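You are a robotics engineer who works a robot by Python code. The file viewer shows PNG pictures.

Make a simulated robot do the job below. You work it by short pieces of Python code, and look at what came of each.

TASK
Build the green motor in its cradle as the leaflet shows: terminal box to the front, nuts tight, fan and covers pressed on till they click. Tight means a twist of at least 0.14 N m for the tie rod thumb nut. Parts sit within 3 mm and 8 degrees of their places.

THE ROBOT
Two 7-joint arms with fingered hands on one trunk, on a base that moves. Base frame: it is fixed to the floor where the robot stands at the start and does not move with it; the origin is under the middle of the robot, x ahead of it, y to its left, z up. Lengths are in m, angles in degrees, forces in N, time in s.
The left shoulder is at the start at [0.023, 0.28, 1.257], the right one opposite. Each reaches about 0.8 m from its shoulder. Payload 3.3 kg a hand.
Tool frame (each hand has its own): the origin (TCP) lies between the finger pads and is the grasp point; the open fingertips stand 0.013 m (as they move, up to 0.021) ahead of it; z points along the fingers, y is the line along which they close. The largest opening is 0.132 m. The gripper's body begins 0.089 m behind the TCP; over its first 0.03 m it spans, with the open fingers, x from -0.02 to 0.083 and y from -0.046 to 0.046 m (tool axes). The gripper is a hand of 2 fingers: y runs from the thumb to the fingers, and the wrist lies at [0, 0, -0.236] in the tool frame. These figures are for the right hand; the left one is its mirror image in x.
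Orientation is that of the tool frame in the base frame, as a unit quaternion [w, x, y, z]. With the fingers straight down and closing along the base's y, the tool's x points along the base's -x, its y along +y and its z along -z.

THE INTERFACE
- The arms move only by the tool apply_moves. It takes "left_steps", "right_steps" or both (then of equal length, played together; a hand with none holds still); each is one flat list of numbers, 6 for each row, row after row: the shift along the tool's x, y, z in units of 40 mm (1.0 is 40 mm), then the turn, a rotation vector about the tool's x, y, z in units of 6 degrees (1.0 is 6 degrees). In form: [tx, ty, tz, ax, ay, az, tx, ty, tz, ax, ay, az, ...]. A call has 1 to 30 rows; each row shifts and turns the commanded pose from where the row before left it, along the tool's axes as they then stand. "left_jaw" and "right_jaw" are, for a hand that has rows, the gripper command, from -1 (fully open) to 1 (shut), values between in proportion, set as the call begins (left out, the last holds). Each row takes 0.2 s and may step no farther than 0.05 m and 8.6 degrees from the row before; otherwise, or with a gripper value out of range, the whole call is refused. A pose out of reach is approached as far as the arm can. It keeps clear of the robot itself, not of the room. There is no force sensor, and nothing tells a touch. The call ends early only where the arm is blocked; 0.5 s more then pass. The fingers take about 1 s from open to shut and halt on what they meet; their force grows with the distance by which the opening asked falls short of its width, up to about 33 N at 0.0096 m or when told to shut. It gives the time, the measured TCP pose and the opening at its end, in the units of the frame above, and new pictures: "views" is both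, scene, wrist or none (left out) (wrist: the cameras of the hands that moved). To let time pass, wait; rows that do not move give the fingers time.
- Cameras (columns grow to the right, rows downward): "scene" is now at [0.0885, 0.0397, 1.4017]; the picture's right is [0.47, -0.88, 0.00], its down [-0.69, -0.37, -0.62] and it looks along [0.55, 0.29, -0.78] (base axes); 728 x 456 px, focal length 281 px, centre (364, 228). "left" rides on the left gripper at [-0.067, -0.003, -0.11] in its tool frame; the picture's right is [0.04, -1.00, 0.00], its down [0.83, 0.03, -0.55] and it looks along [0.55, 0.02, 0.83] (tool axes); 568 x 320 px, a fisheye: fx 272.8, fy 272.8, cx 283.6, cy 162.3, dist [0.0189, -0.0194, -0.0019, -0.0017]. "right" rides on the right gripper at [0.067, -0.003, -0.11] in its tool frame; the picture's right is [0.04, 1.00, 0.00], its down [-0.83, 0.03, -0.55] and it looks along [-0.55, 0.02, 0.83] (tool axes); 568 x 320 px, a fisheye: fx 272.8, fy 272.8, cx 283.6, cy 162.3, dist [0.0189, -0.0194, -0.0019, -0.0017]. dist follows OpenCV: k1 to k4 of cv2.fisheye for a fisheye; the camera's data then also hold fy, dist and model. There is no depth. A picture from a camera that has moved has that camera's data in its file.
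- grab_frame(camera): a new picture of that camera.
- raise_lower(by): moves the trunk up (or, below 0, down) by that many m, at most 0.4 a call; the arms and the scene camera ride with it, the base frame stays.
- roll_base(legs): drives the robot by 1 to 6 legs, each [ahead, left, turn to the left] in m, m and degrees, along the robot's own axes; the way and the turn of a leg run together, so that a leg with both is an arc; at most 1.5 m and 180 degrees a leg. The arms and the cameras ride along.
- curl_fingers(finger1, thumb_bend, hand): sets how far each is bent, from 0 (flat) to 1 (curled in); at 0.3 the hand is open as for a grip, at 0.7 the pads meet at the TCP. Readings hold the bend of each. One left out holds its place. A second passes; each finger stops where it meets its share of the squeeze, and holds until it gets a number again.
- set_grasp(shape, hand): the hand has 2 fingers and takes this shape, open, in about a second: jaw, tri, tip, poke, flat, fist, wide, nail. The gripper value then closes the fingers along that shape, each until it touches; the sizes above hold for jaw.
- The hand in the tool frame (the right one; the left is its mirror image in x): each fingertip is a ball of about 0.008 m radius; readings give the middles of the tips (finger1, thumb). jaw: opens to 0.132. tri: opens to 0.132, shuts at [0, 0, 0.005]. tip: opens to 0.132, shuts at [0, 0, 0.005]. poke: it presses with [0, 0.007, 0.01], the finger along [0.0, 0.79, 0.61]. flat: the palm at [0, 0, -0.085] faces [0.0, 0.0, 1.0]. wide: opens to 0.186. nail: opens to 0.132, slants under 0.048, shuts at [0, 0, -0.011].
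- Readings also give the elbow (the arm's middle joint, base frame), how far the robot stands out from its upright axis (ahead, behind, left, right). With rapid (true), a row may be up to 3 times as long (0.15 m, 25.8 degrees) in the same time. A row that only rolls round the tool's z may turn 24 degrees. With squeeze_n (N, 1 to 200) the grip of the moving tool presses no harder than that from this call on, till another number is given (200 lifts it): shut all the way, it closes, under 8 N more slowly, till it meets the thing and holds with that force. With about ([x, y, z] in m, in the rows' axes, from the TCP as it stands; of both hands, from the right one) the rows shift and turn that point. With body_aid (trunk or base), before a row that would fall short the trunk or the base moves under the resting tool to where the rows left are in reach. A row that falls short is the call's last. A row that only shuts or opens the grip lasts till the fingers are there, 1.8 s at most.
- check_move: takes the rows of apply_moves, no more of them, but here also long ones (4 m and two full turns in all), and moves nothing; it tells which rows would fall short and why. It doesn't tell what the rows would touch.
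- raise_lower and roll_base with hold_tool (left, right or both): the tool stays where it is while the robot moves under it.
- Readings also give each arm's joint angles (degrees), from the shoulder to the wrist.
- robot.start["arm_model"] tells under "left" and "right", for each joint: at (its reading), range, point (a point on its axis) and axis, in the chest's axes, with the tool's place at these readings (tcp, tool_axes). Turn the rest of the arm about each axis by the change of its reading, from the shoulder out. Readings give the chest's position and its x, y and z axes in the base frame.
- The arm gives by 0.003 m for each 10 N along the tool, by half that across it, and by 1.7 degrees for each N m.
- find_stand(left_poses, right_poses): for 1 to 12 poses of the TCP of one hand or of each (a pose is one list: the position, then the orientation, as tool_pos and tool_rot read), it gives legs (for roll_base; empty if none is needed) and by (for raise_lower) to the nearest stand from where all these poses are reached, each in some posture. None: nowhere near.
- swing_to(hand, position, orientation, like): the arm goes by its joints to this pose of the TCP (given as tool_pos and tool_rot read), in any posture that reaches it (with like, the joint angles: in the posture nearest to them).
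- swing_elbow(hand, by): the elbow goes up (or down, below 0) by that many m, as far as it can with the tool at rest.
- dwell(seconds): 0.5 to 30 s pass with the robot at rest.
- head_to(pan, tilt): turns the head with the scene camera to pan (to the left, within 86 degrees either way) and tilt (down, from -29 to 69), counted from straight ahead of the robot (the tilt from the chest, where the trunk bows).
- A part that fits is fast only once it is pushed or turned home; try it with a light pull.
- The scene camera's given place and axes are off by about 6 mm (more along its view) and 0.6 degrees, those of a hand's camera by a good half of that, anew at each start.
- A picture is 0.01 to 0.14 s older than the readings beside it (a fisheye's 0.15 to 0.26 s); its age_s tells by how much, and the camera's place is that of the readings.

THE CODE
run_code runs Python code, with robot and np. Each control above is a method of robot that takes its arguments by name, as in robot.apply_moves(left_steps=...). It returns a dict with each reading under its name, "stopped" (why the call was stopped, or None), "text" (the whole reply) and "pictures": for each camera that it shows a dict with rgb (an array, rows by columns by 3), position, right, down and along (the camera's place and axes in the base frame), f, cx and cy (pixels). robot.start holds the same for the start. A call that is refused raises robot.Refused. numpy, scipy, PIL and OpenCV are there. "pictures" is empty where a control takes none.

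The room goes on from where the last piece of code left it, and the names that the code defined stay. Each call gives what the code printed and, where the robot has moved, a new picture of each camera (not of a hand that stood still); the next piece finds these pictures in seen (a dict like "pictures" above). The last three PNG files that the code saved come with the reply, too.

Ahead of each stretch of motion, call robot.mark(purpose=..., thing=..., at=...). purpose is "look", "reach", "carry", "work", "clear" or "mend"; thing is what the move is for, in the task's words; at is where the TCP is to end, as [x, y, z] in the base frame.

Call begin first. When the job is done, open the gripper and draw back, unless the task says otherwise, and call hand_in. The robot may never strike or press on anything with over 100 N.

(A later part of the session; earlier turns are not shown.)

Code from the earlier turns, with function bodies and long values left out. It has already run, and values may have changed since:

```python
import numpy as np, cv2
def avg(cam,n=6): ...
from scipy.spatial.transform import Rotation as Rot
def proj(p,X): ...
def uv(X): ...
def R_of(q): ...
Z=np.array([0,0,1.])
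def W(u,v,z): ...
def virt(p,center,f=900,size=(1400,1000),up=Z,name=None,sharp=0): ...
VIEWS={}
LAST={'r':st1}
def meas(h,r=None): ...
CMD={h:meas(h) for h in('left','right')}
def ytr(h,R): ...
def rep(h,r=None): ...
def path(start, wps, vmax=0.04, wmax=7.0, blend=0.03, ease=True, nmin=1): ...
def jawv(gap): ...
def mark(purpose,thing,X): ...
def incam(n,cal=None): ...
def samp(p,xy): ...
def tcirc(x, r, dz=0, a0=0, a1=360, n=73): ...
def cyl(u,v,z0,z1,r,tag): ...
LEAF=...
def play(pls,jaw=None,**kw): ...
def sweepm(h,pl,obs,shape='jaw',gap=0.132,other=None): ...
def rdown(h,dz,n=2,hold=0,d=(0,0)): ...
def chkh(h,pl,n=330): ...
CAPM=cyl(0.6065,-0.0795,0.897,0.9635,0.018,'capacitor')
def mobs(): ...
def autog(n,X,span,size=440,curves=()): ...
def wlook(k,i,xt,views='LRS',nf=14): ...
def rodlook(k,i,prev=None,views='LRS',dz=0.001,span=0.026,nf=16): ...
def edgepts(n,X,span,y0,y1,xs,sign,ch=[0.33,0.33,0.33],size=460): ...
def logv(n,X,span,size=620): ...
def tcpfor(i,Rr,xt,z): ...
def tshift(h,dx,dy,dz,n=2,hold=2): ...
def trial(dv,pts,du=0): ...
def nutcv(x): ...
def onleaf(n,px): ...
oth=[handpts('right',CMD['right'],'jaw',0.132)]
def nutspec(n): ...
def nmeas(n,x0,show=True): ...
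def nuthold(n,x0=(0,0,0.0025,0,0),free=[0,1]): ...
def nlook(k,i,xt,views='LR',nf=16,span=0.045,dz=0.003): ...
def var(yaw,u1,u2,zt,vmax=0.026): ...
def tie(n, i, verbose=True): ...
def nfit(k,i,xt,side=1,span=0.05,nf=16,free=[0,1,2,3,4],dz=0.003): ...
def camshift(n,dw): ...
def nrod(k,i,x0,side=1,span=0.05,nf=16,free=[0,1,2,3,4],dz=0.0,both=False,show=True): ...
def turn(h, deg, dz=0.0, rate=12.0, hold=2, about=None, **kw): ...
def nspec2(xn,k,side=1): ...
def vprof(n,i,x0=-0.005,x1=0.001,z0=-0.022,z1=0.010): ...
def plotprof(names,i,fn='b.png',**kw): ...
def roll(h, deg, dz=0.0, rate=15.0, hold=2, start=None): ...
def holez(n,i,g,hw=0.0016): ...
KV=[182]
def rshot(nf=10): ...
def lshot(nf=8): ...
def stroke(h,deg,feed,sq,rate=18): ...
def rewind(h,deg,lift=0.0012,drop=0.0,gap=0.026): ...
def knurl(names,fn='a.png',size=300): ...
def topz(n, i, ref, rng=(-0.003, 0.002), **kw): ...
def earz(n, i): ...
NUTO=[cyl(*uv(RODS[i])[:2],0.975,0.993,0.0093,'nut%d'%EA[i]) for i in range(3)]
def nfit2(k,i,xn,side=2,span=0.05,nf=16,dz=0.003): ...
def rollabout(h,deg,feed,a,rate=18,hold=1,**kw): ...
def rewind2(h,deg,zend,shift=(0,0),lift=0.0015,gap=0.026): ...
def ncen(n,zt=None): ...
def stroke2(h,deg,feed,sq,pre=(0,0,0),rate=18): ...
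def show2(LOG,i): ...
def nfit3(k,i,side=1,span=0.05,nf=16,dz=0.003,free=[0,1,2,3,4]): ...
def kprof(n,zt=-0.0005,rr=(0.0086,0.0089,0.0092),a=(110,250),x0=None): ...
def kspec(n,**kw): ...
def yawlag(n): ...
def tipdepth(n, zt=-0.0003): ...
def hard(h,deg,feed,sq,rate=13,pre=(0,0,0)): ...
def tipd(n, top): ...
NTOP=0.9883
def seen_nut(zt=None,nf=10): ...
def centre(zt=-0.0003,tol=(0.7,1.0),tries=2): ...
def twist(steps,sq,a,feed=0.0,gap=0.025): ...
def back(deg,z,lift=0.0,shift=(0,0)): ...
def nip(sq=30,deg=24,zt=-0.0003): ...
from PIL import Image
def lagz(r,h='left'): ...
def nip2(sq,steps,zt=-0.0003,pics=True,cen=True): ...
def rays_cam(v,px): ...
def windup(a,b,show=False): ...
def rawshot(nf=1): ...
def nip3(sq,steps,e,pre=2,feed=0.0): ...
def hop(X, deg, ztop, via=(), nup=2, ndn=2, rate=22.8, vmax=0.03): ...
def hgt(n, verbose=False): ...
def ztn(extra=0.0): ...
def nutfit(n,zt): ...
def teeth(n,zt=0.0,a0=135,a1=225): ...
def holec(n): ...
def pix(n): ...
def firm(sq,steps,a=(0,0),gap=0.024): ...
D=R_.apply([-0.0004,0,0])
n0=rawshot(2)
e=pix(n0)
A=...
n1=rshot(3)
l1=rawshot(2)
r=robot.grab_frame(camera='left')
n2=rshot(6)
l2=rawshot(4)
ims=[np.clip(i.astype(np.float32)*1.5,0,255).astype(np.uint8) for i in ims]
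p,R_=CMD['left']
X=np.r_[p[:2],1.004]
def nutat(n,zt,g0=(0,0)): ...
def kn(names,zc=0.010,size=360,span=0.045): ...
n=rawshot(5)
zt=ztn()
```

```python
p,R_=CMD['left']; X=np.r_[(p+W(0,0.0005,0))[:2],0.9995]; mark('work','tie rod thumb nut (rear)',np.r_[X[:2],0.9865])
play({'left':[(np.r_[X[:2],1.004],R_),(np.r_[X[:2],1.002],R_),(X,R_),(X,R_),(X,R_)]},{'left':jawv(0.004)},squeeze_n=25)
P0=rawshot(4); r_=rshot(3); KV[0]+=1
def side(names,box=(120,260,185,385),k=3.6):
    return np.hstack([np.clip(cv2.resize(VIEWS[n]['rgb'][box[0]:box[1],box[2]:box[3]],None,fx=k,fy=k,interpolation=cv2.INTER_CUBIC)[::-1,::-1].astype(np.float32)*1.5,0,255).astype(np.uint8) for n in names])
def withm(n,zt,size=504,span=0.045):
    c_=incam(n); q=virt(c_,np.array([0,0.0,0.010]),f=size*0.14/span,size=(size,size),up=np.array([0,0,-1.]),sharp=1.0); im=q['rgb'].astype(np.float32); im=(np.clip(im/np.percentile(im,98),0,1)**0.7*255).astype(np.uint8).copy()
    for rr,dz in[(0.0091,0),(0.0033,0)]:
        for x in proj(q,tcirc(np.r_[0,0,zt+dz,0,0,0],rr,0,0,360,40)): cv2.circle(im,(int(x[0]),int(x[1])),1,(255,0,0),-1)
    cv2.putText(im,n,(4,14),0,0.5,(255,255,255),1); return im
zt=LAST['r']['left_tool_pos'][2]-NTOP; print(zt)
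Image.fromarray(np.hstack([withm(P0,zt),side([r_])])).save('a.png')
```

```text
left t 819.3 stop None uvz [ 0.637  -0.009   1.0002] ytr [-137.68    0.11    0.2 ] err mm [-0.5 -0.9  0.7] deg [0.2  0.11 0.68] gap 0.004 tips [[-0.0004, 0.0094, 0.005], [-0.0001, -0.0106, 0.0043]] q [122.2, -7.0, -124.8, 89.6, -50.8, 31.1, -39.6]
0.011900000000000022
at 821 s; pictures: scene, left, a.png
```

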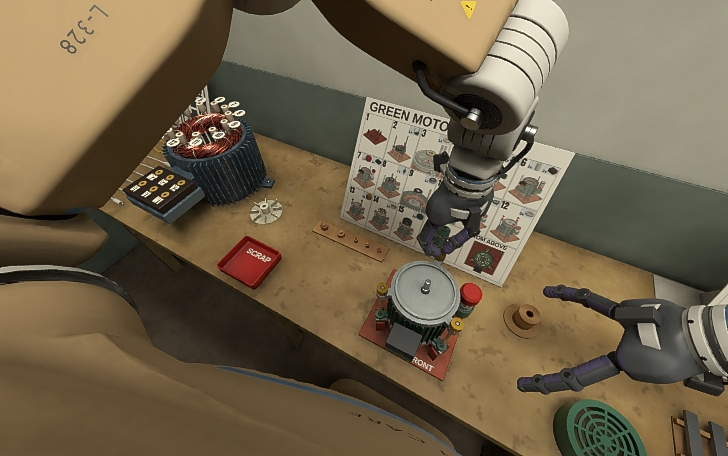

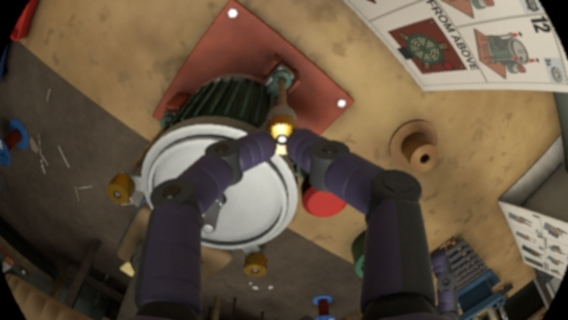

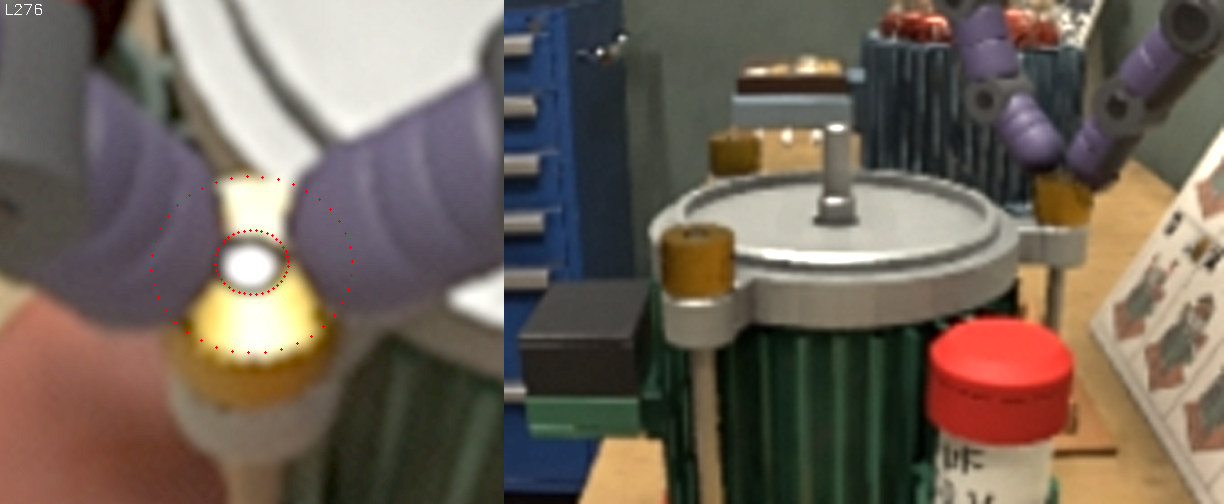

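```python
rdown('left',0.0115,n=3,hold=2); P1=rawshot(4); r2_=rshot(3); KV[0]+=1
w01=windup(P0,P1); zt=LAST['r']['left_tool_pos'][2]-NTOP; print(zt,earz(r2_,0),earz(r2_,2))
Image.fromarray(np.hstack([withm(P1,zt),side([r2_])])).save('a.png')
```

```text
left t 826.5 stop None uvz [ 0.637  -0.0102  0.9967] ytr [-137.43    0.01    0.26] err mm [-0.5 -2.   8.7] deg [0.26 0.01 0.43] gap 0.0086 tips [[0.0006, 0.0094, 0.0048], [0.0002, -0.0071, 0.0016]] q [121.5, -7.4, -125.2, 89.1, -50.7, 30.7, -39.7]
L276 L278 n 156 med 0.23 turn (tool axes) deg [ 0.094 -0.295 -0.129] sd [0.015 0.02  0.013] cam shift mm [0.55 0.19 1.88]
0.008400000000000074 0.2 0.4
at 829 s; pictures: scene, left, a.png
```

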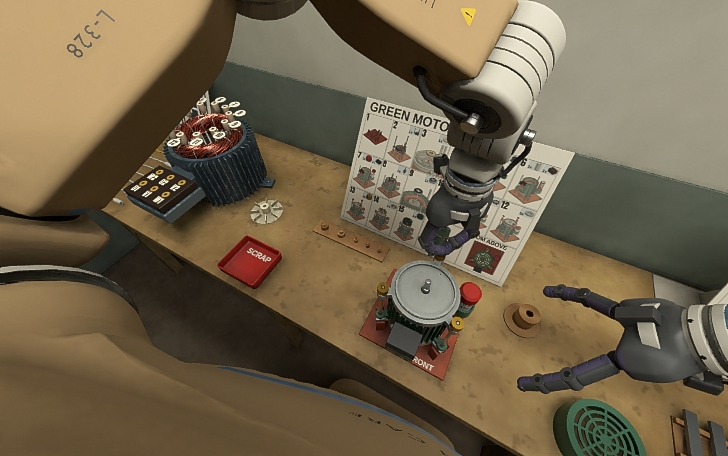

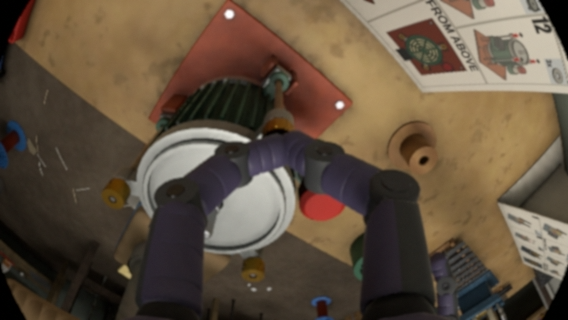

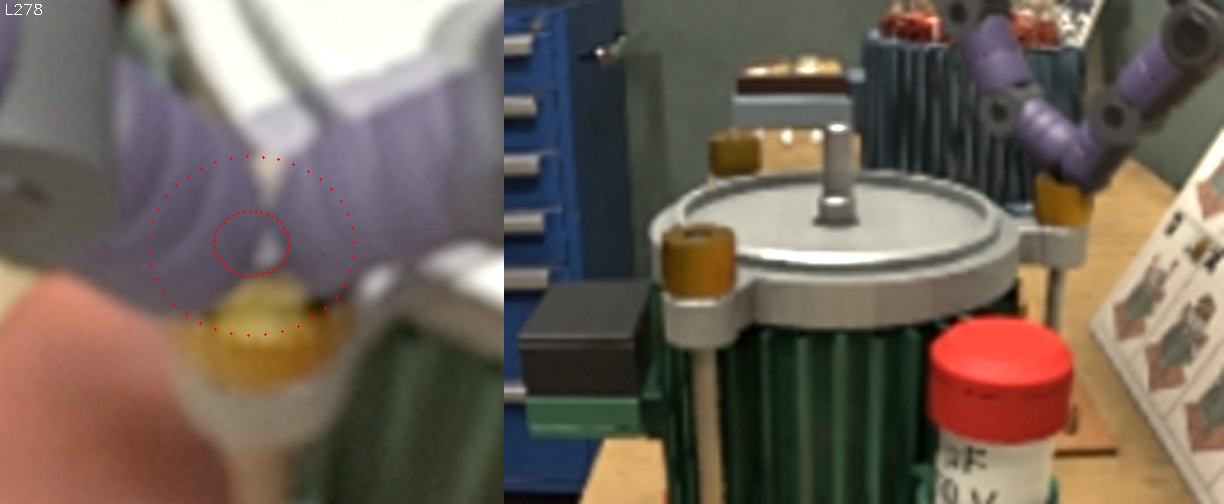

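```python
P1b=rawshot(3); r3_=rshot(2); KV[0]+=1
p,R_=CMD['left']; pl=[]; t_=0
for s in [5,12,15,12,6,3,1.5,0.7,0,0]:
    t_+=s; pl.append((p,R_*Rot.from_euler('z',t_,degrees=True)))
play({'left':pl}); P2a=rawshot(1); P2=rawshot(3); r4_=rshot(2); KV[0]+=1
p,R_=CMD['left']; play({'left':[(np.r_[p[:2],z_],R_) for z_ in(0.993,0.999,1.003,1.003,1.003)]}); rawshot(1); P3=rawshot(4)
windup(P2a,P2); windup(P2,P3); windup(P1b,P0)
zt=LAST['r']['left_tool_pos'][2]-NTOP
Image.fromarray(np.vstack([np.hstack([withm(P1b,0.008),withm(P2,0.008),withm(P3,zt)])[:,:1440],side([r3_,r4_])])).save('a.png')
```

```text
left t 837.7 stop None uvz [ 0.6394 -0.0109  0.9969] ytr [167.08  -0.46   0.12] err mm [ 1.9 -2.8  8.9] deg [ 0.12 -0.46  0.72] gap 0.0077 tips [[-0.0001, 0.0022, 0.0002], [0.0002, -0.0071, 0.0016]] q [122.0, -7.4, -126.0, 89.6, -49.3, 30.6, -94.6]
left t 842.8 stop None uvz [ 0.6362 -0.0096  1.0048] ytr [166.96  -0.23  -0.23] err mm [-1.3 -1.5  1.8] deg [-0.22 -0.23  0.84] gap 0.0032 tips [[-0.0002, 0.0093, 0.0054], [0.0, -0.0114, 0.0056]] q [123.1, -7.4, -125.4, 90.1, -50.1, 31.7, -94.4]
L282 L283 n 155 med 0.07 turn (tool axes) deg [-0.01   0.042  0.024] sd [0.003 0.005 0.002] cam shift mm [ 0.24 -0.01  0.11]
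L283 L286 n 142 med 0.19 turn (tool axes) deg [-0.364  0.324  0.066] sd [0.011 0.021 0.008] cam shift mm [ 1.93 -0.68 -6.87]
L280 L276 n 149 med 0.25 turn (tool axes) deg [-0.309  0.234  0.086] sd [0.017 0.02  0.014] cam shift mm [-0.66 -0.45 -1.97]
at 843 s; pictures: scene, left, a.png
```

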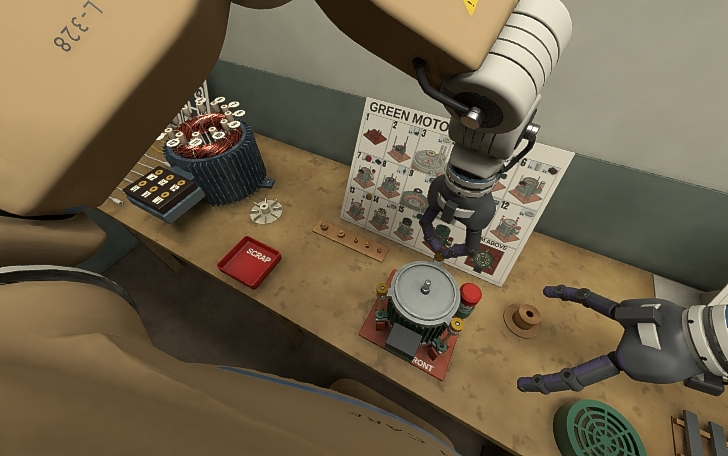

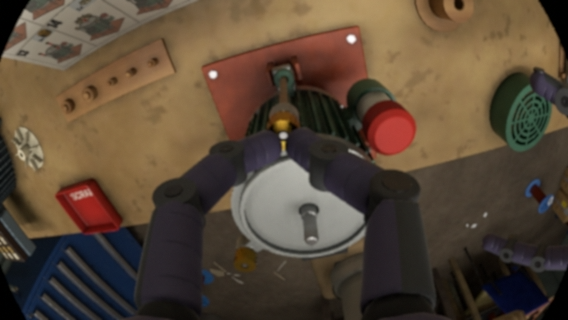

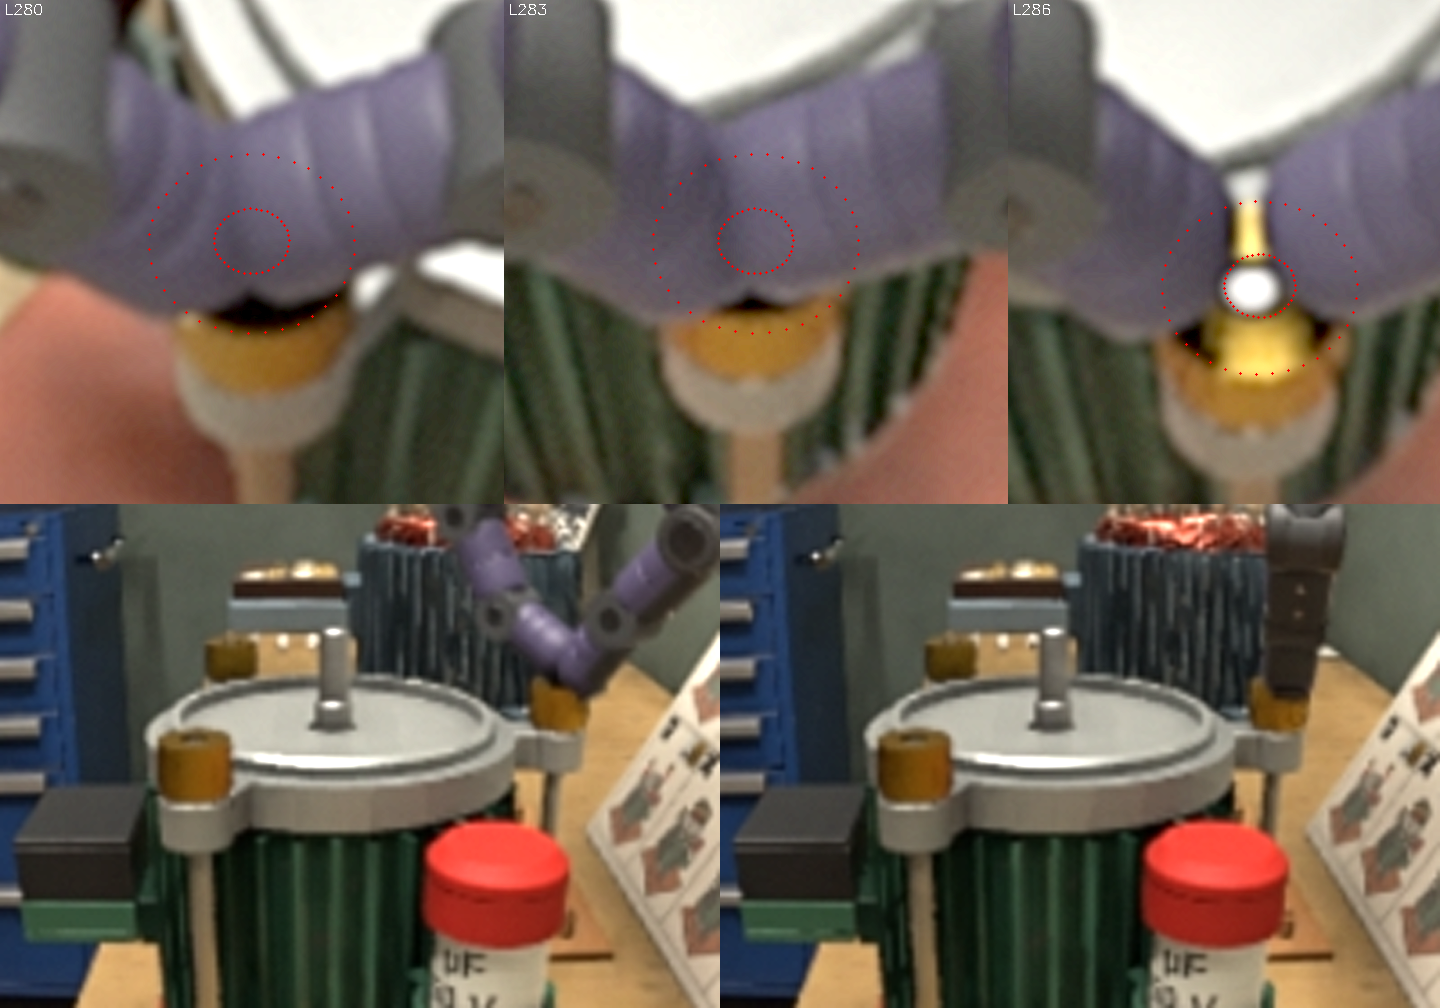

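```python
def toptwist(steps,zlow=0.9875,sq=3,shift=(0,0),zs=(0.25,0.55,0.85,1.0)):
    p,R_=CMD['left']; D=R_.apply([shift[0],shift[1],0]); D[2]=0; q=p+D
    pl=[(np.r_[q[:2],p[2]+(zlow-p[2])*f],R_) for f in zs]; t_=0
    for s in steps:
        t_+=s; pl.append((np.r_[q[:2],zlow],R_*Rot.from_euler('z',t_,degrees=True)))
    play({'left':pl+[pl[-1]]},{'left':1.0},squeeze_n=sq); a=rawshot(1); b=rawshot(1); r_='R%d'%KV[0]; KV[0]+=1; VIEWS[r_]=avg('right',1); z=LAST['r']['left_tool_pos'][2]
    p,R_=CMD['left']; play({'left':[(np.r_[p[:2],z_],R_) for z_ in(0.995,1.002,1.005,1.005)]},{'left':jawv(0.012)}); c=rawshot(4)
    Image.fromarray(np.vstack([np.hstack([withm(a,z-NTOP,480),withm(b,z-NTOP,480),withm(c,ztn(),480)]),np.hstack([side([r_]),np.zeros((504,720,3),np.uint8)])])).save('a.png'); return a,b,c
mark('work','tie rod thumb nut (rear)',np.r_[CMD['left'][0][:2],0.9875])
a,b,c=toptwist([8,19,19,12]); print(nutat(c,ztn()))
```

```text
left t 844.9 stop None uvz [ 0.6395 -0.0143  0.9964] ytr [109.49  -0.65  -0.48] err mm [ 2.  -6.2  8.9] deg [-0.48 -0.65  0.31] gap 0.0002 tips [[0.0008, 0.0079, 0.0045], [0.0001, -0.007, 0.0036]] q [124.4, -9.1, -130.0, 90.3, -43.4, 32.1, -149.3]
left t 846.8 stop None uvz [ 0.6381 -0.0101  1.0059] ytr [109.24  -0.05  -0.16] err mm [ 0.6 -2.   0.9] deg [-0.15 -0.05  0.56] gap 0.012 tips [[0.0005, 0.0144, 0.0056], [0.0001, -0.0154, 0.0051]] q [125.9, -8.7, -129.5, 90.7, -44.0, 33.8, -149.6]
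[-1.2 -1.4]
at 847 s; pictures: scene, left, a.png
```

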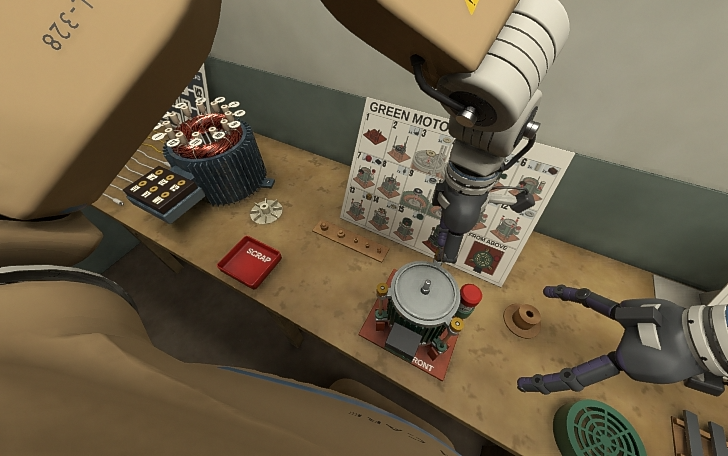

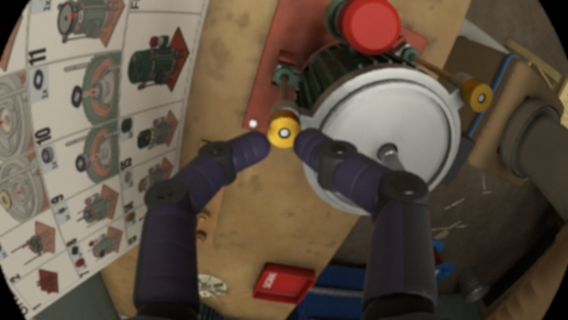

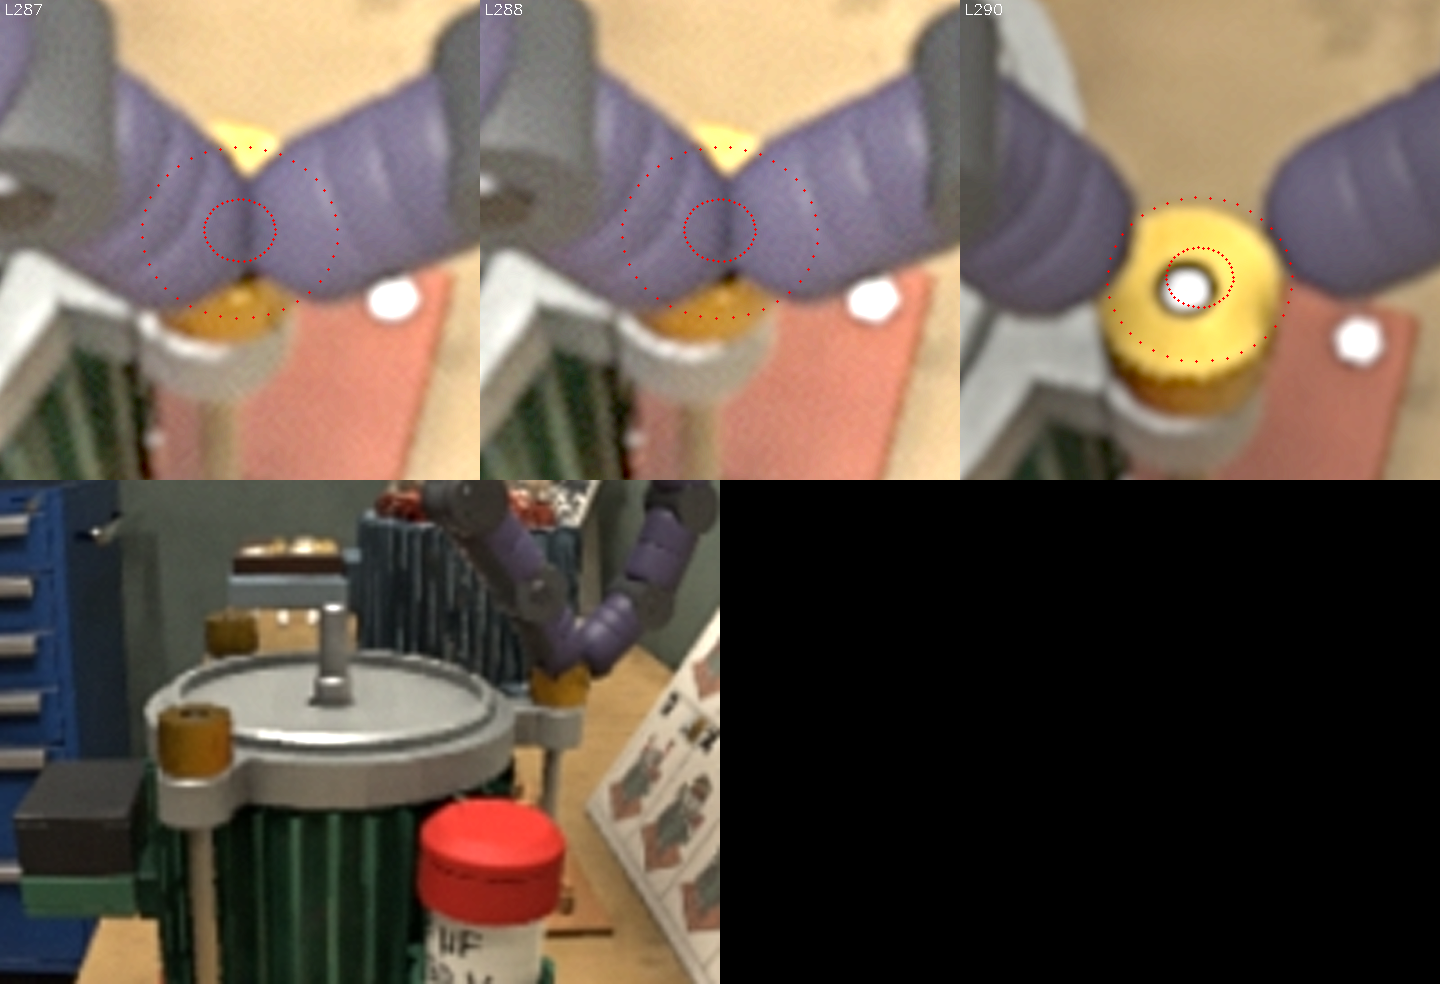

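```python
def tipd2(n,zt):
    e=nutat(n,zt)*1e-3; return tipd(n,[e[0],e[1],zt])
for n,z in [('L209',0.989-0.9893),('L211',0.988-0.9887),('L290',0.0172),('L269',0.0009),('L275',0.0166),('L226',0.989-0.9887),('L233',-0.0005),('L242',-0.0002),('L239',0.0066),('L256',-0.0005)]:
    print(n,[tipd2(n,z+d)[:2] for d in(-0.0005,0,0.0005)])
ims=[]
for n,z in [('L209',-0.0003),('L211',-0.0007),('L290',0.0172),('L226',0.0003),('L233',-0.0005),('L239',0.0066)]:
    e=nutat(n,z)*1e-3; c_=incam(n); g=np.linspace(-0.011,0.011,240); X_,Y_=np.meshgrid(g,g,indexing='ij'); I=samp(c_,proj(c_,np.stack([e[0]-X_,e[1]+Y_,np.full(X_.shape,z)],-1).reshape(-1,3)).reshape(240,240,2))
    im=np.clip(I/np.percentile(I,99.5)*255,0,255).astype(np.uint8).copy(); cv2.putText(im,n,(4,14),0,0.5,(255,255,255),1); ims.append(im)
Image.fromarray(np.hstack(ims)).save('a.png')
```

```text
L209 [(-1.51, -0.13), (-1.61, -0.0), (-1.62, -0.14)]
L211 [(-0.33, -0.25), (-0.43, -0.15), (-0.52, -0.14)]
L290 [(-0.05, -0.29), (-0.23, -0.28), (-0.22, -0.27)]
L269 [(-1.14, 0.3), (-1.16, 0.31), (-1.23, 0.32)]
L275 [(-0.8, 0.06), (-0.84, 0.09), (-0.87, 0.1)]
L226 [(-1.9, -0.07), (-1.91, -0.08), (-2.01, -0.14)]
L233 [(-0.68, -0.23), (-0.74, -0.09), (-0.79, -0.11)]
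L242 [(-0.29, -0.01), (-0.36, 0.04), (-0.44, 0.04)]
L239 [(-0.14, -0.23), (-0.22, -0.18), (-0.24, -0.15)]
L256 [(-0.07, 0.09), (-0.21, 0.05), (-0.26, 0.16)]
at 847 s; pictures: a.png
```

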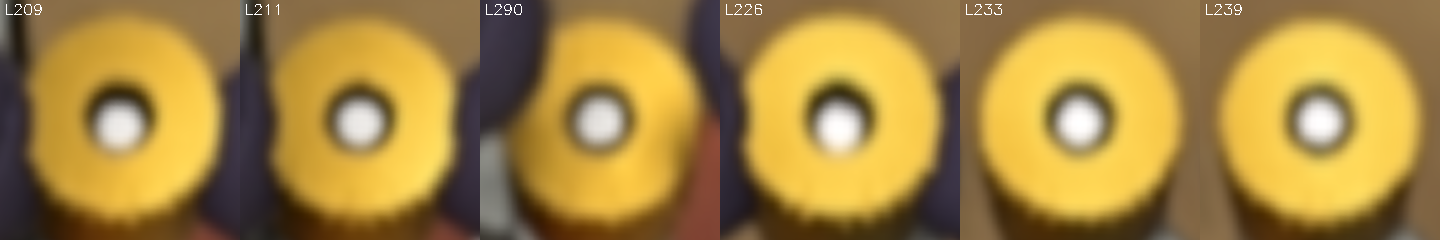

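```python
n='L290'; c_=incam(n); rd=VIEWS[n]['read']; p0=np.array(rd['left_tool_pos']); R0=R_of(rd['left_tool_rot'])
xt=R0.inv().apply(W(0.5325,-0.0712,NTOP)-p0); eA=nutat(n,xt[2],xt[:2])*1e-3; PA=p0+R0.apply([eA[0],eA[1],xt[2]]); print('A seen',np.round(uv(PA),4))
XA=W(0.5322,-0.0705,1.005); p,R_=CMD['left']; R1=R_*Rot.from_euler('z',-50,degrees=True); R2=R_*Rot.from_euler('z',-101,degrees=True)
pl=path(CMD['left'],[(W(0.625,-0.02,1.02),R_*Rot.from_euler('z',-14,degrees=True)),(W(0.585,-0.062,1.02),R1),(W(0.54,-0.070,1.017),R_*Rot.from_euler('z',-90,degrees=True)),(XA,R2)],vmax=0.02,wmax=8.0)
print(len(pl),ytr('left',pl[-1][1])); cl=sweepm('left',pl,mobs()+NUTO+[LEAF],gap=0.012,other=oth)
tw=[(np.r_[XA[:2],0.996],R2*Rot.from_euler('z',t_,degrees=True)) for t_ in range(0,111,10)]
sweepm('left',pl+tw,[LEAF,CAPM],gap=0.0,other=oth); ok=chkh('left',pl+tw)
if ok and cl>2:
    mark('reach','tie rod thumb nut (front right)',XA); play({'left':pl+[pl[-1]]*2}); n=rawshot(5); zt=ztn(); e=nutat(n,zt); print(n,zt,e,tipd2(n,zt))
    Image.fromarray(withm(n,zt)).save('a.png')
```

```text
A seen [ 0.5325 -0.0724  0.9883]
15 [-149.2    0.     0. ]
left clearance mm [('nut240', (-1.2, 'distal', 14)), ('nut0', (0.0, 'distal', 0)), ('rod240', (6.5, 'distal', 14)), ('rod0', (7.9, 'distal', 0)), ('ring', (14.6, 'distal', 0))]
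left clearance mm [('capacitor', (43.0, 'distal', 6)), ('other hand', (50.7, '', 26)), ('leaflet', (154.0, 'PIP', 0))]
27 every row is in reach
at 847 s; pictures: scene
```

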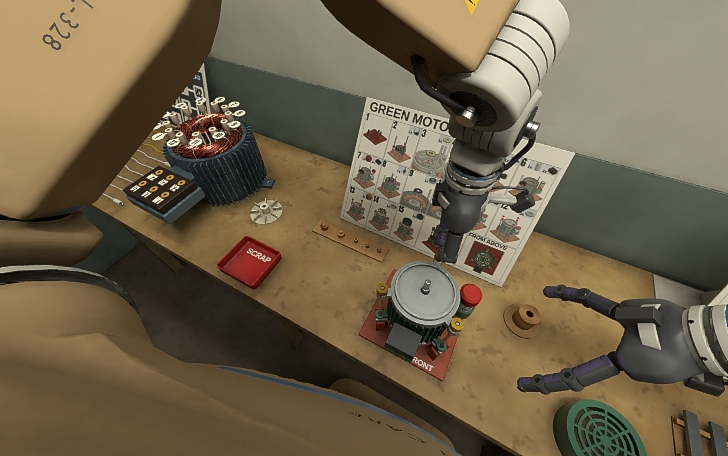

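```python
NUTO=[cyl(u_,v_,0.975,0.9885,0.0092,nm) for nm,(u_,v_) in {'nutB':(0.6375,-0.0105),'nutC':(0.5328,0.0495),'nutA':(0.5325,-0.072)}.items()]
cl=sweepm('left',pl,mobs()+NUTO+[LEAF],gap=0.012,other=oth)
if cl>2:
    mark('reach','tie rod thumb nut (front right)',XA); play({'left':pl+[pl[-1]]*2}); n=rawshot(5); zt=ztn(); e=nutat(n,zt); print(n,zt,e,tipd2(n,zt))
    Image.fromarray(withm(n,zt)).save('a.png')
```

```text
left clearance mm [('nutA', (3.0, 'distal', 14)), ('nutB', (4.4, 'distal', 0)), ('rod240', (6.5, 'distal', 14)), ('rod0', (7.9, 'distal', 0)), ('ring', (14.6, 'distal', 0))]
left t 850.3 stop None uvz [ 0.53  -0.071  1.006] ytr [-149.63    0.      0.  ] err mm [-2.2 -0.5  1. ] deg [-0.   -0.    0.43] gap 0.0123 tips [[0.0005, 0.0144, 0.0056], [0.0001, -0.0154, 0.0051]] q [115.7, -12.5, -101.7, 100.3, -68.5, 20.6, -35.4]
L291 0.017650000000000166 [-0.65 -0.15] (-0.66, 0.01, array([-0.46, -0.16]))
at 850 s; pictures: scene, left, a.png
```

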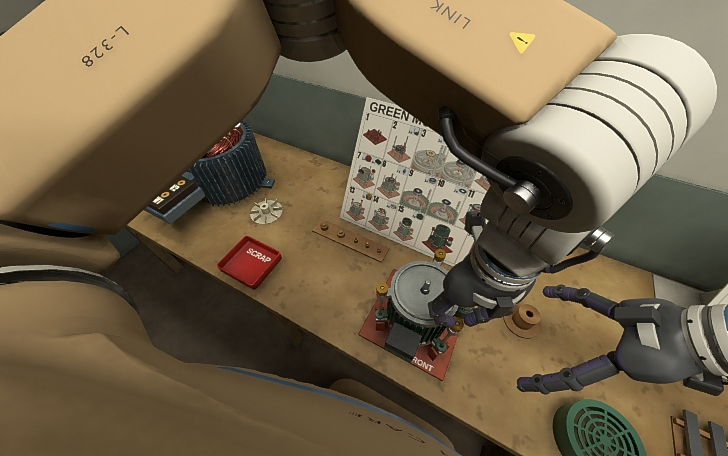

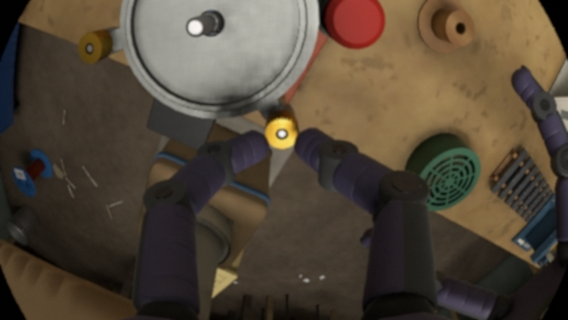

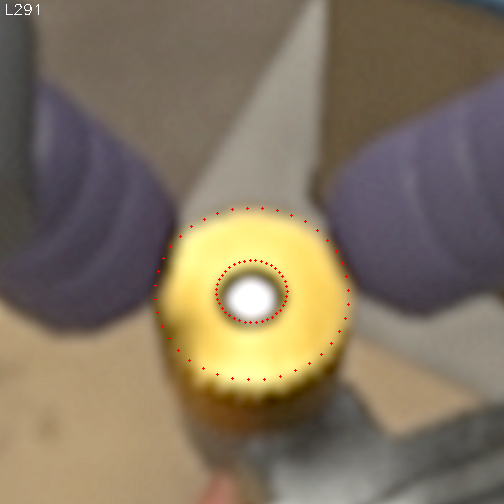

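```python
def pressturn(steps,zlow=0.9875,sq=3,shift=(0,0),load=True):
    p,R_=CMD['left']; D=R_.apply([shift[0],shift[1],0]); D[2]=0; q=p+D
    pl=[(np.r_[q[:2],p[2]+(zlow-p[2])*f],R_) for f in(0.0,0.1,0.3,0.6,0.85,1.0)] if load else []; t_=0
    for s in steps:
        t_+=s; pl.append((np.r_[q[:2],zlow],R_*Rot.from_euler('z',t_,degrees=True)))
    play({'left':pl+[pl[-1]]},{'left':1.0} if load else None,squeeze_n=sq); a=rawshot(1); r_='R%d'%KV[0]; KV[0]+=1; VIEWS[r_]=avg('right',1); return a,r_,LAST['r']['left_tool_pos'][2]
p_h=meas('left')[0]
mark('work','tie rod thumb nut (front right)',np.r_[CMD['left'][0][:2],0.9875])
a,r_,z=pressturn([8,18,18,11],shift=(-0.0003,0)); w=meas('left')[0]-p_h; print('walk',np.round(uv(w)*1e3,1))
Image.fromarray(np.hstack([withm(a,z-NTOP),side([r_])])).save('a.png')
```

```text
left t 853.3 stop None uvz [ 0.5317 -0.0758  0.9975] ytr [155.49  -0.39   0.54] err mm [-0.8 -5.4 10. ] deg [ 0.54 -0.39  0.31] gap 0.0013 tips [[0.0003, 0.0016, 0.0023], [0.0, -0.0087, 0.0035]] q [118.5, -13.6, -106.9, 100.8, -61.1, 21.5, -88.6]
walk [ 1.7 -4.8 -8.5]
at 854 s; pictures: scene, left, a.png
```

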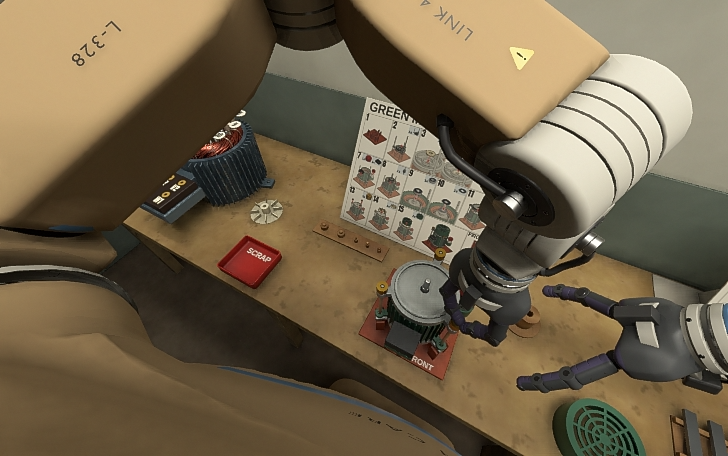

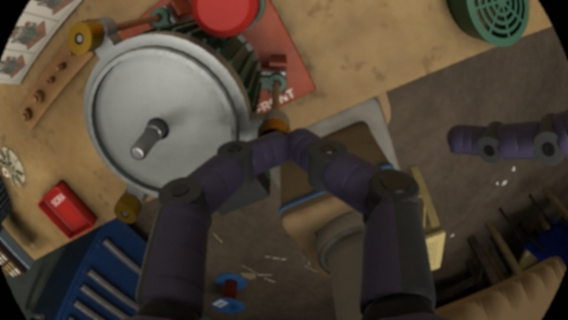

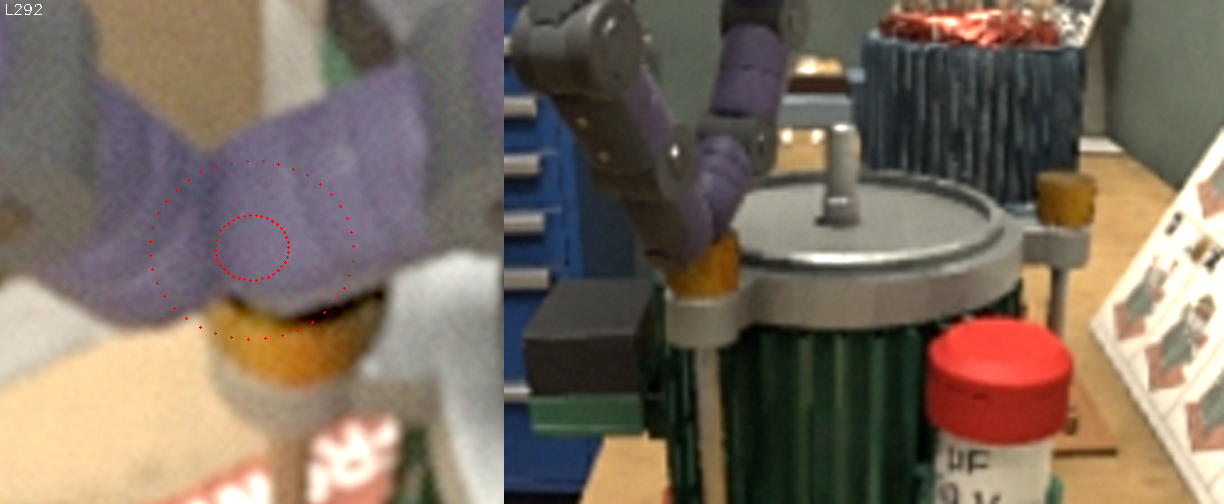

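```python
p,R_=CMD['left']; mark('mend','tie rod thumb nut (front right)',np.r_[p[:2],1.004])
pl=[(np.r_[p[:2],z_],R_*Rot.from_euler('z',t_,degrees=True)) for z_,t_ in[(0.995,0),(1.003,0),(1.007,-8),(1.006,-16),(1.004,-20),(1.004,-20),(1.004,-20)]]
play({'left':pl},{'left':jawv(0.010)}); n=rawshot(5); zt=ztn(); e=nutat(n,zt); print(n,zt,e,tipd2(n,zt))
Image.fromarray(withm(n,zt)).save('a.png')
```

```text
left t 856.0 stop None uvz [ 0.5301 -0.0729  1.0054] ytr [175.1    0.11  -0.01] err mm [-2.3 -2.6  1.4] deg [-0.01  0.11  0.7 ] gap 0.01 tips [[-0.0004, 0.0134, 0.0049], [0.0005, -0.0133, 0.0046]] q [117.5, -13.0, -103.7, 100.7, -65.4, 21.7, -69.6]
L294 0.016850000000000254 [-2.   1.9] (-0.37, 0.1, array([-1.84,  1.59]))
at 856 s; pictures: scene, left, a.png
```

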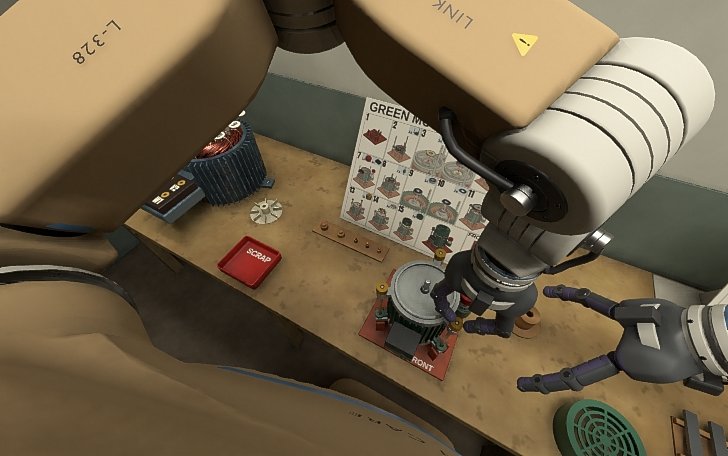

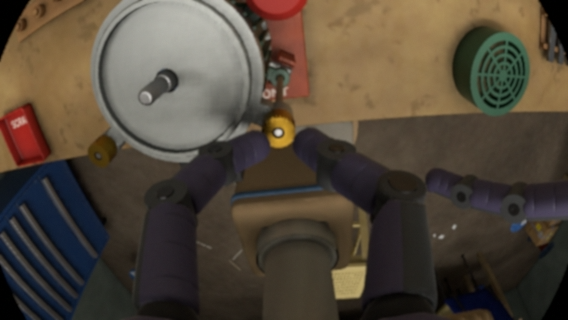

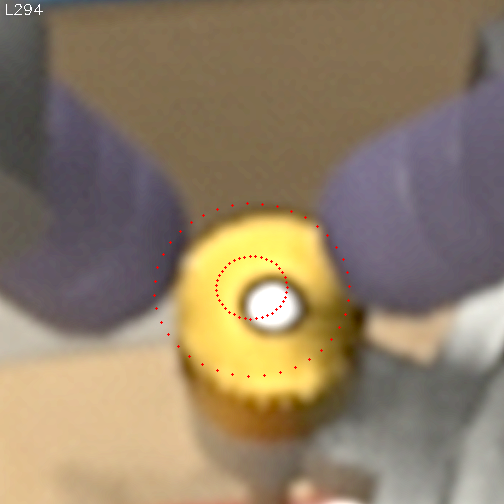

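```python
def pressturn2(d0,d1,steps,zlow=0.9875,sq=3,ztouch=1.0005):
    # d0: bench-frame correction (mm) at first touch, d1: at full load
    p,R_=CMD['left']; q0=p+W(d0[0],d0[1],0)*1e-3; q1=p+W(d1[0],d1[1],0)*1e-3
    pl=[(q0,R_),(np.r_[q0[:2],ztouch+0.001],R_)]+[(np.r_[(q0+(q1-q0)*f)[:2],ztouch+(zlow-ztouch)*f],R_) for f in(0.15,0.5,0.85,1.0)]; t_=0
    for s in steps:
        t_+=s; pl.append((np.r_[q1[:2],zlow],R_*Rot.from_euler('z',t_,degrees=True)))
    play({'left':pl+[pl[-1]]},{'left':1.0},squeeze_n=sq); a=rawshot(1); r_='R%d'%KV[0]; KV[0]+=1; VIEWS[r_]=avg('right',1); z=LAST['r']['left_tool_pos'][2]
    p,R_=CMD['left']; play({'left':[(np.r_[(q1+(q0-q1)*f)[:2],z_],R_) for f,z_ in((0.55,0.995),(1,1.002),(1,1.005),(1,1.005),(1,1.005))]},{'left':jawv(0.012)}); c=rawshot(4)
    Image.fromarray(np.hstack([withm(a,z-NTOP,504)[:,70:430],withm(c,ztn(),504)[:,70:430],side([r_])])).save('a.png'); print(c,tipd2(c,ztn())); return a,c
mark('work','tie rod thumb nut (front right)',np.r_[CMD['left'][0][:2],0.9875])
a,c=pressturn2((1.8,0.8),(0.5,4.2),[8,19,19,15,7])
```

```text
left t 858.6 stop None uvz [ 0.5275 -0.069   0.9993] ytr [107.29  -0.06   0.1 ] err mm [-5.5 -2.9 11.8] deg [ 0.1  -0.06  0.51] gap 0.0017 tips [[0.0, 0.004, 0.0035], [0.0, -0.0072, 0.0041]] q [121.1, -13.5, -109.4, 102.1, -57.4, 23.4, -135.4]
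left t 860.5 stop None uvz [ 0.5328 -0.0703  1.0058] ytr [107.39   0.17  -0.3 ] err mm [-1.5 -0.7  0.8] deg [-0.3   0.17  0.41] gap 0.0132 tips [[0.0002, 0.014, 0.005], [0.0005, -0.0138, 0.004]] q [122.1, -13.8, -108.7, 101.5, -58.0, 24.4, -135.4]
L297 (-0.43, 0.36, array([ 0.01, -1.3 ]))
at 861 s; pictures: scene, left, a.png
```

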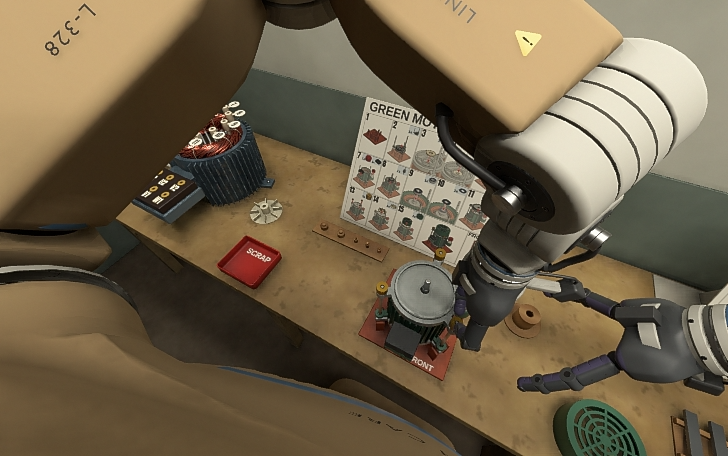

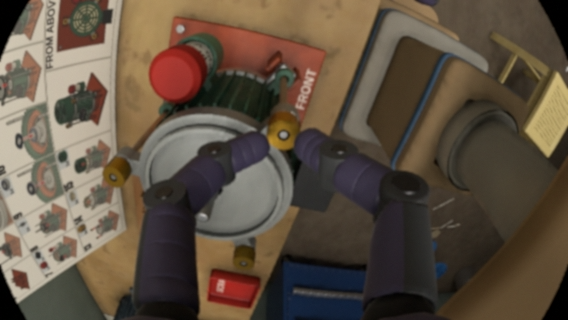

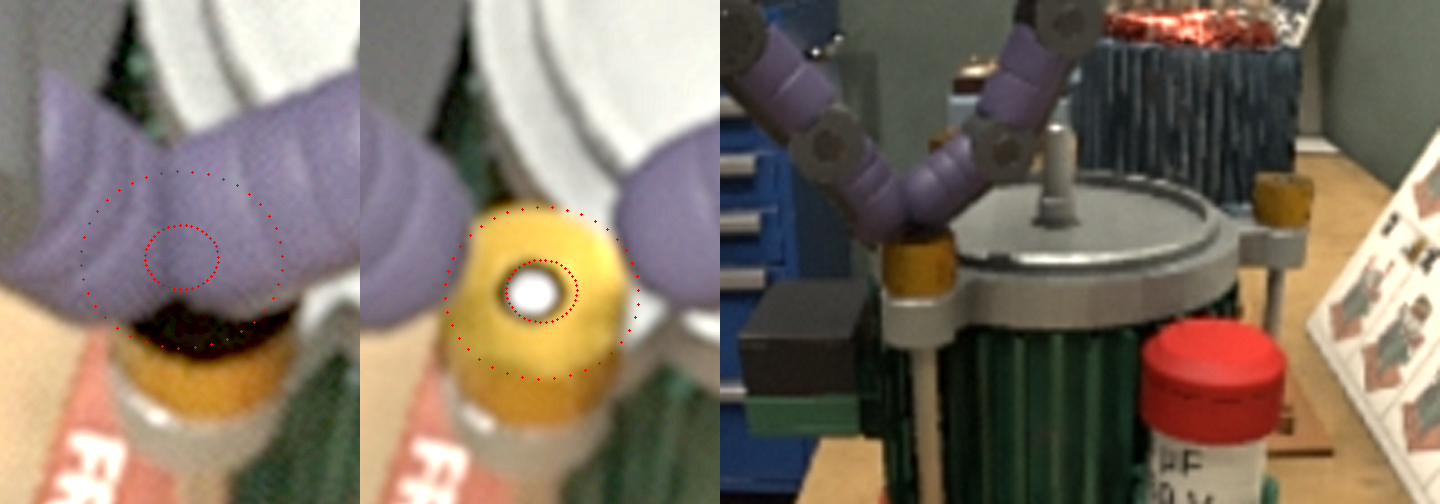

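```python
p,R_=CMD['left']; mark('mend','tie rod thumb nut (front right)',np.r_[p[:2],1.001])
q=p+W(-0.0010,-0.0003,0); pl=roll('left',-78,0,rate=22,hold=0,start=(q,R_)); pl[-1]=(np.r_[q[:2],1.003],pl[-1][1]); pl.append((np.r_[q[:2],1.0015],pl[-1][1]))
play({'left':pl},squeeze_n=20)
r=robot.curl_fingers(finger1=0.69,thumb_bend=0.69,hand='left'); LAST['r']=r; rep('left'); print(r['left_bend'])
n=rawshot(5); zt=ztn(); print(n,zt,nutat(n,zt)); Image.fromarray(withm(n,zt)).save('a.png')
```

```text
left t 862.2 stop None uvz [ 0.5315 -0.0708  1.0012] ytr [-174.49    0.13    0.09] err mm [-1.8 -0.9 -0.3] deg [0.09 0.13 0.29] gap 0.0132 tips [[0.0002, 0.014, 0.005], [0.0001, -0.0143, 0.0038]] q [113.3, -12.2, -100.3, 99.7, -71.0, 19.0, -61.6]
left t 863.1 stop None uvz [ 0.5322 -0.0715  1.002 ] ytr [-174.6     0.02    0.11] err mm [-1.  -1.6  0.5] deg [0.11 0.02 0.4 ] gap 0.0061 tips [[0.0001, 0.0101, 0.0055], [-0.0002, -0.0108, 0.0034]] q [113.3, -12.2, -100.4, 99.4, -71.0, 19.0, -61.9]
[0.68, 0.68]
L298 0.013900000000000023 [-0.05  0.75]
at 865 s; pictures: scene, left, a.png
```

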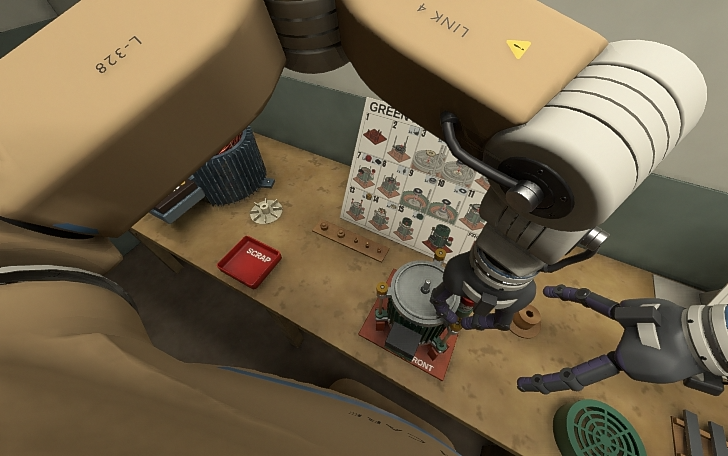

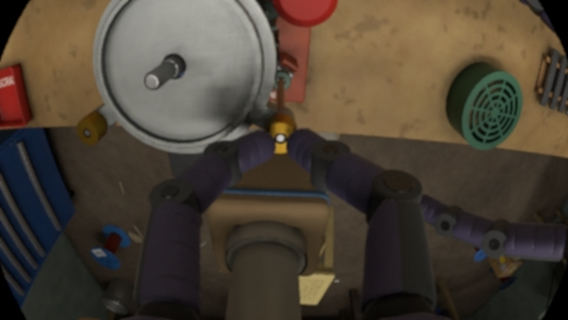

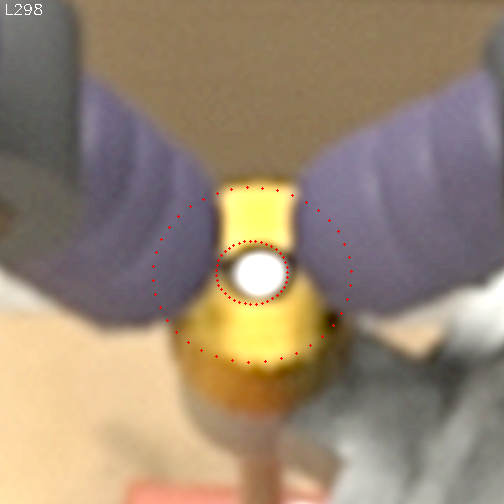

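```python
p,R_=CMD['left']; mark('work','tie rod thumb nut (front right)',np.r_[p[:2],0.988]); q=p+W(-0.0004,0.0016,0)
play({'left':[(np.r_[(p+(q-p)*f)[:2],p[2]+(0.990-p[2])*f],R_) for f in(0.3,0.7,1,1,1)]}); print(LAST['r']['left_bend'])
a=rawshot(1); b=rawshot(1); r_='R%d'%KV[0]; KV[0]+=1; VIEWS[r_]=avg('right',1); z=LAST['r']['left_tool_pos'][2]
Image.fromarray(np.hstack([withm(a,z-NTOP,504)[:,70:430],withm(b,z-NTOP,504)[:,70:430],side([r_])])).save('a.png')
```

```text
left t 866.2 stop None uvz [ 0.5322 -0.0703  0.9964] ytr [-174.6    -0.03    0.47] err mm [-0.6 -2.1  6.4] deg [ 0.47 -0.03  0.4 ] gap 0.01 tips [[-0.0002, 0.0132, 0.0046], [-0.0004, -0.0121, 0.0036]] q [112.5, -12.0, -101.0, 99.8, -70.5, 17.9, -61.8]
[0.67, 0.67]
at 867 s; pictures: scene, left, a.png
```

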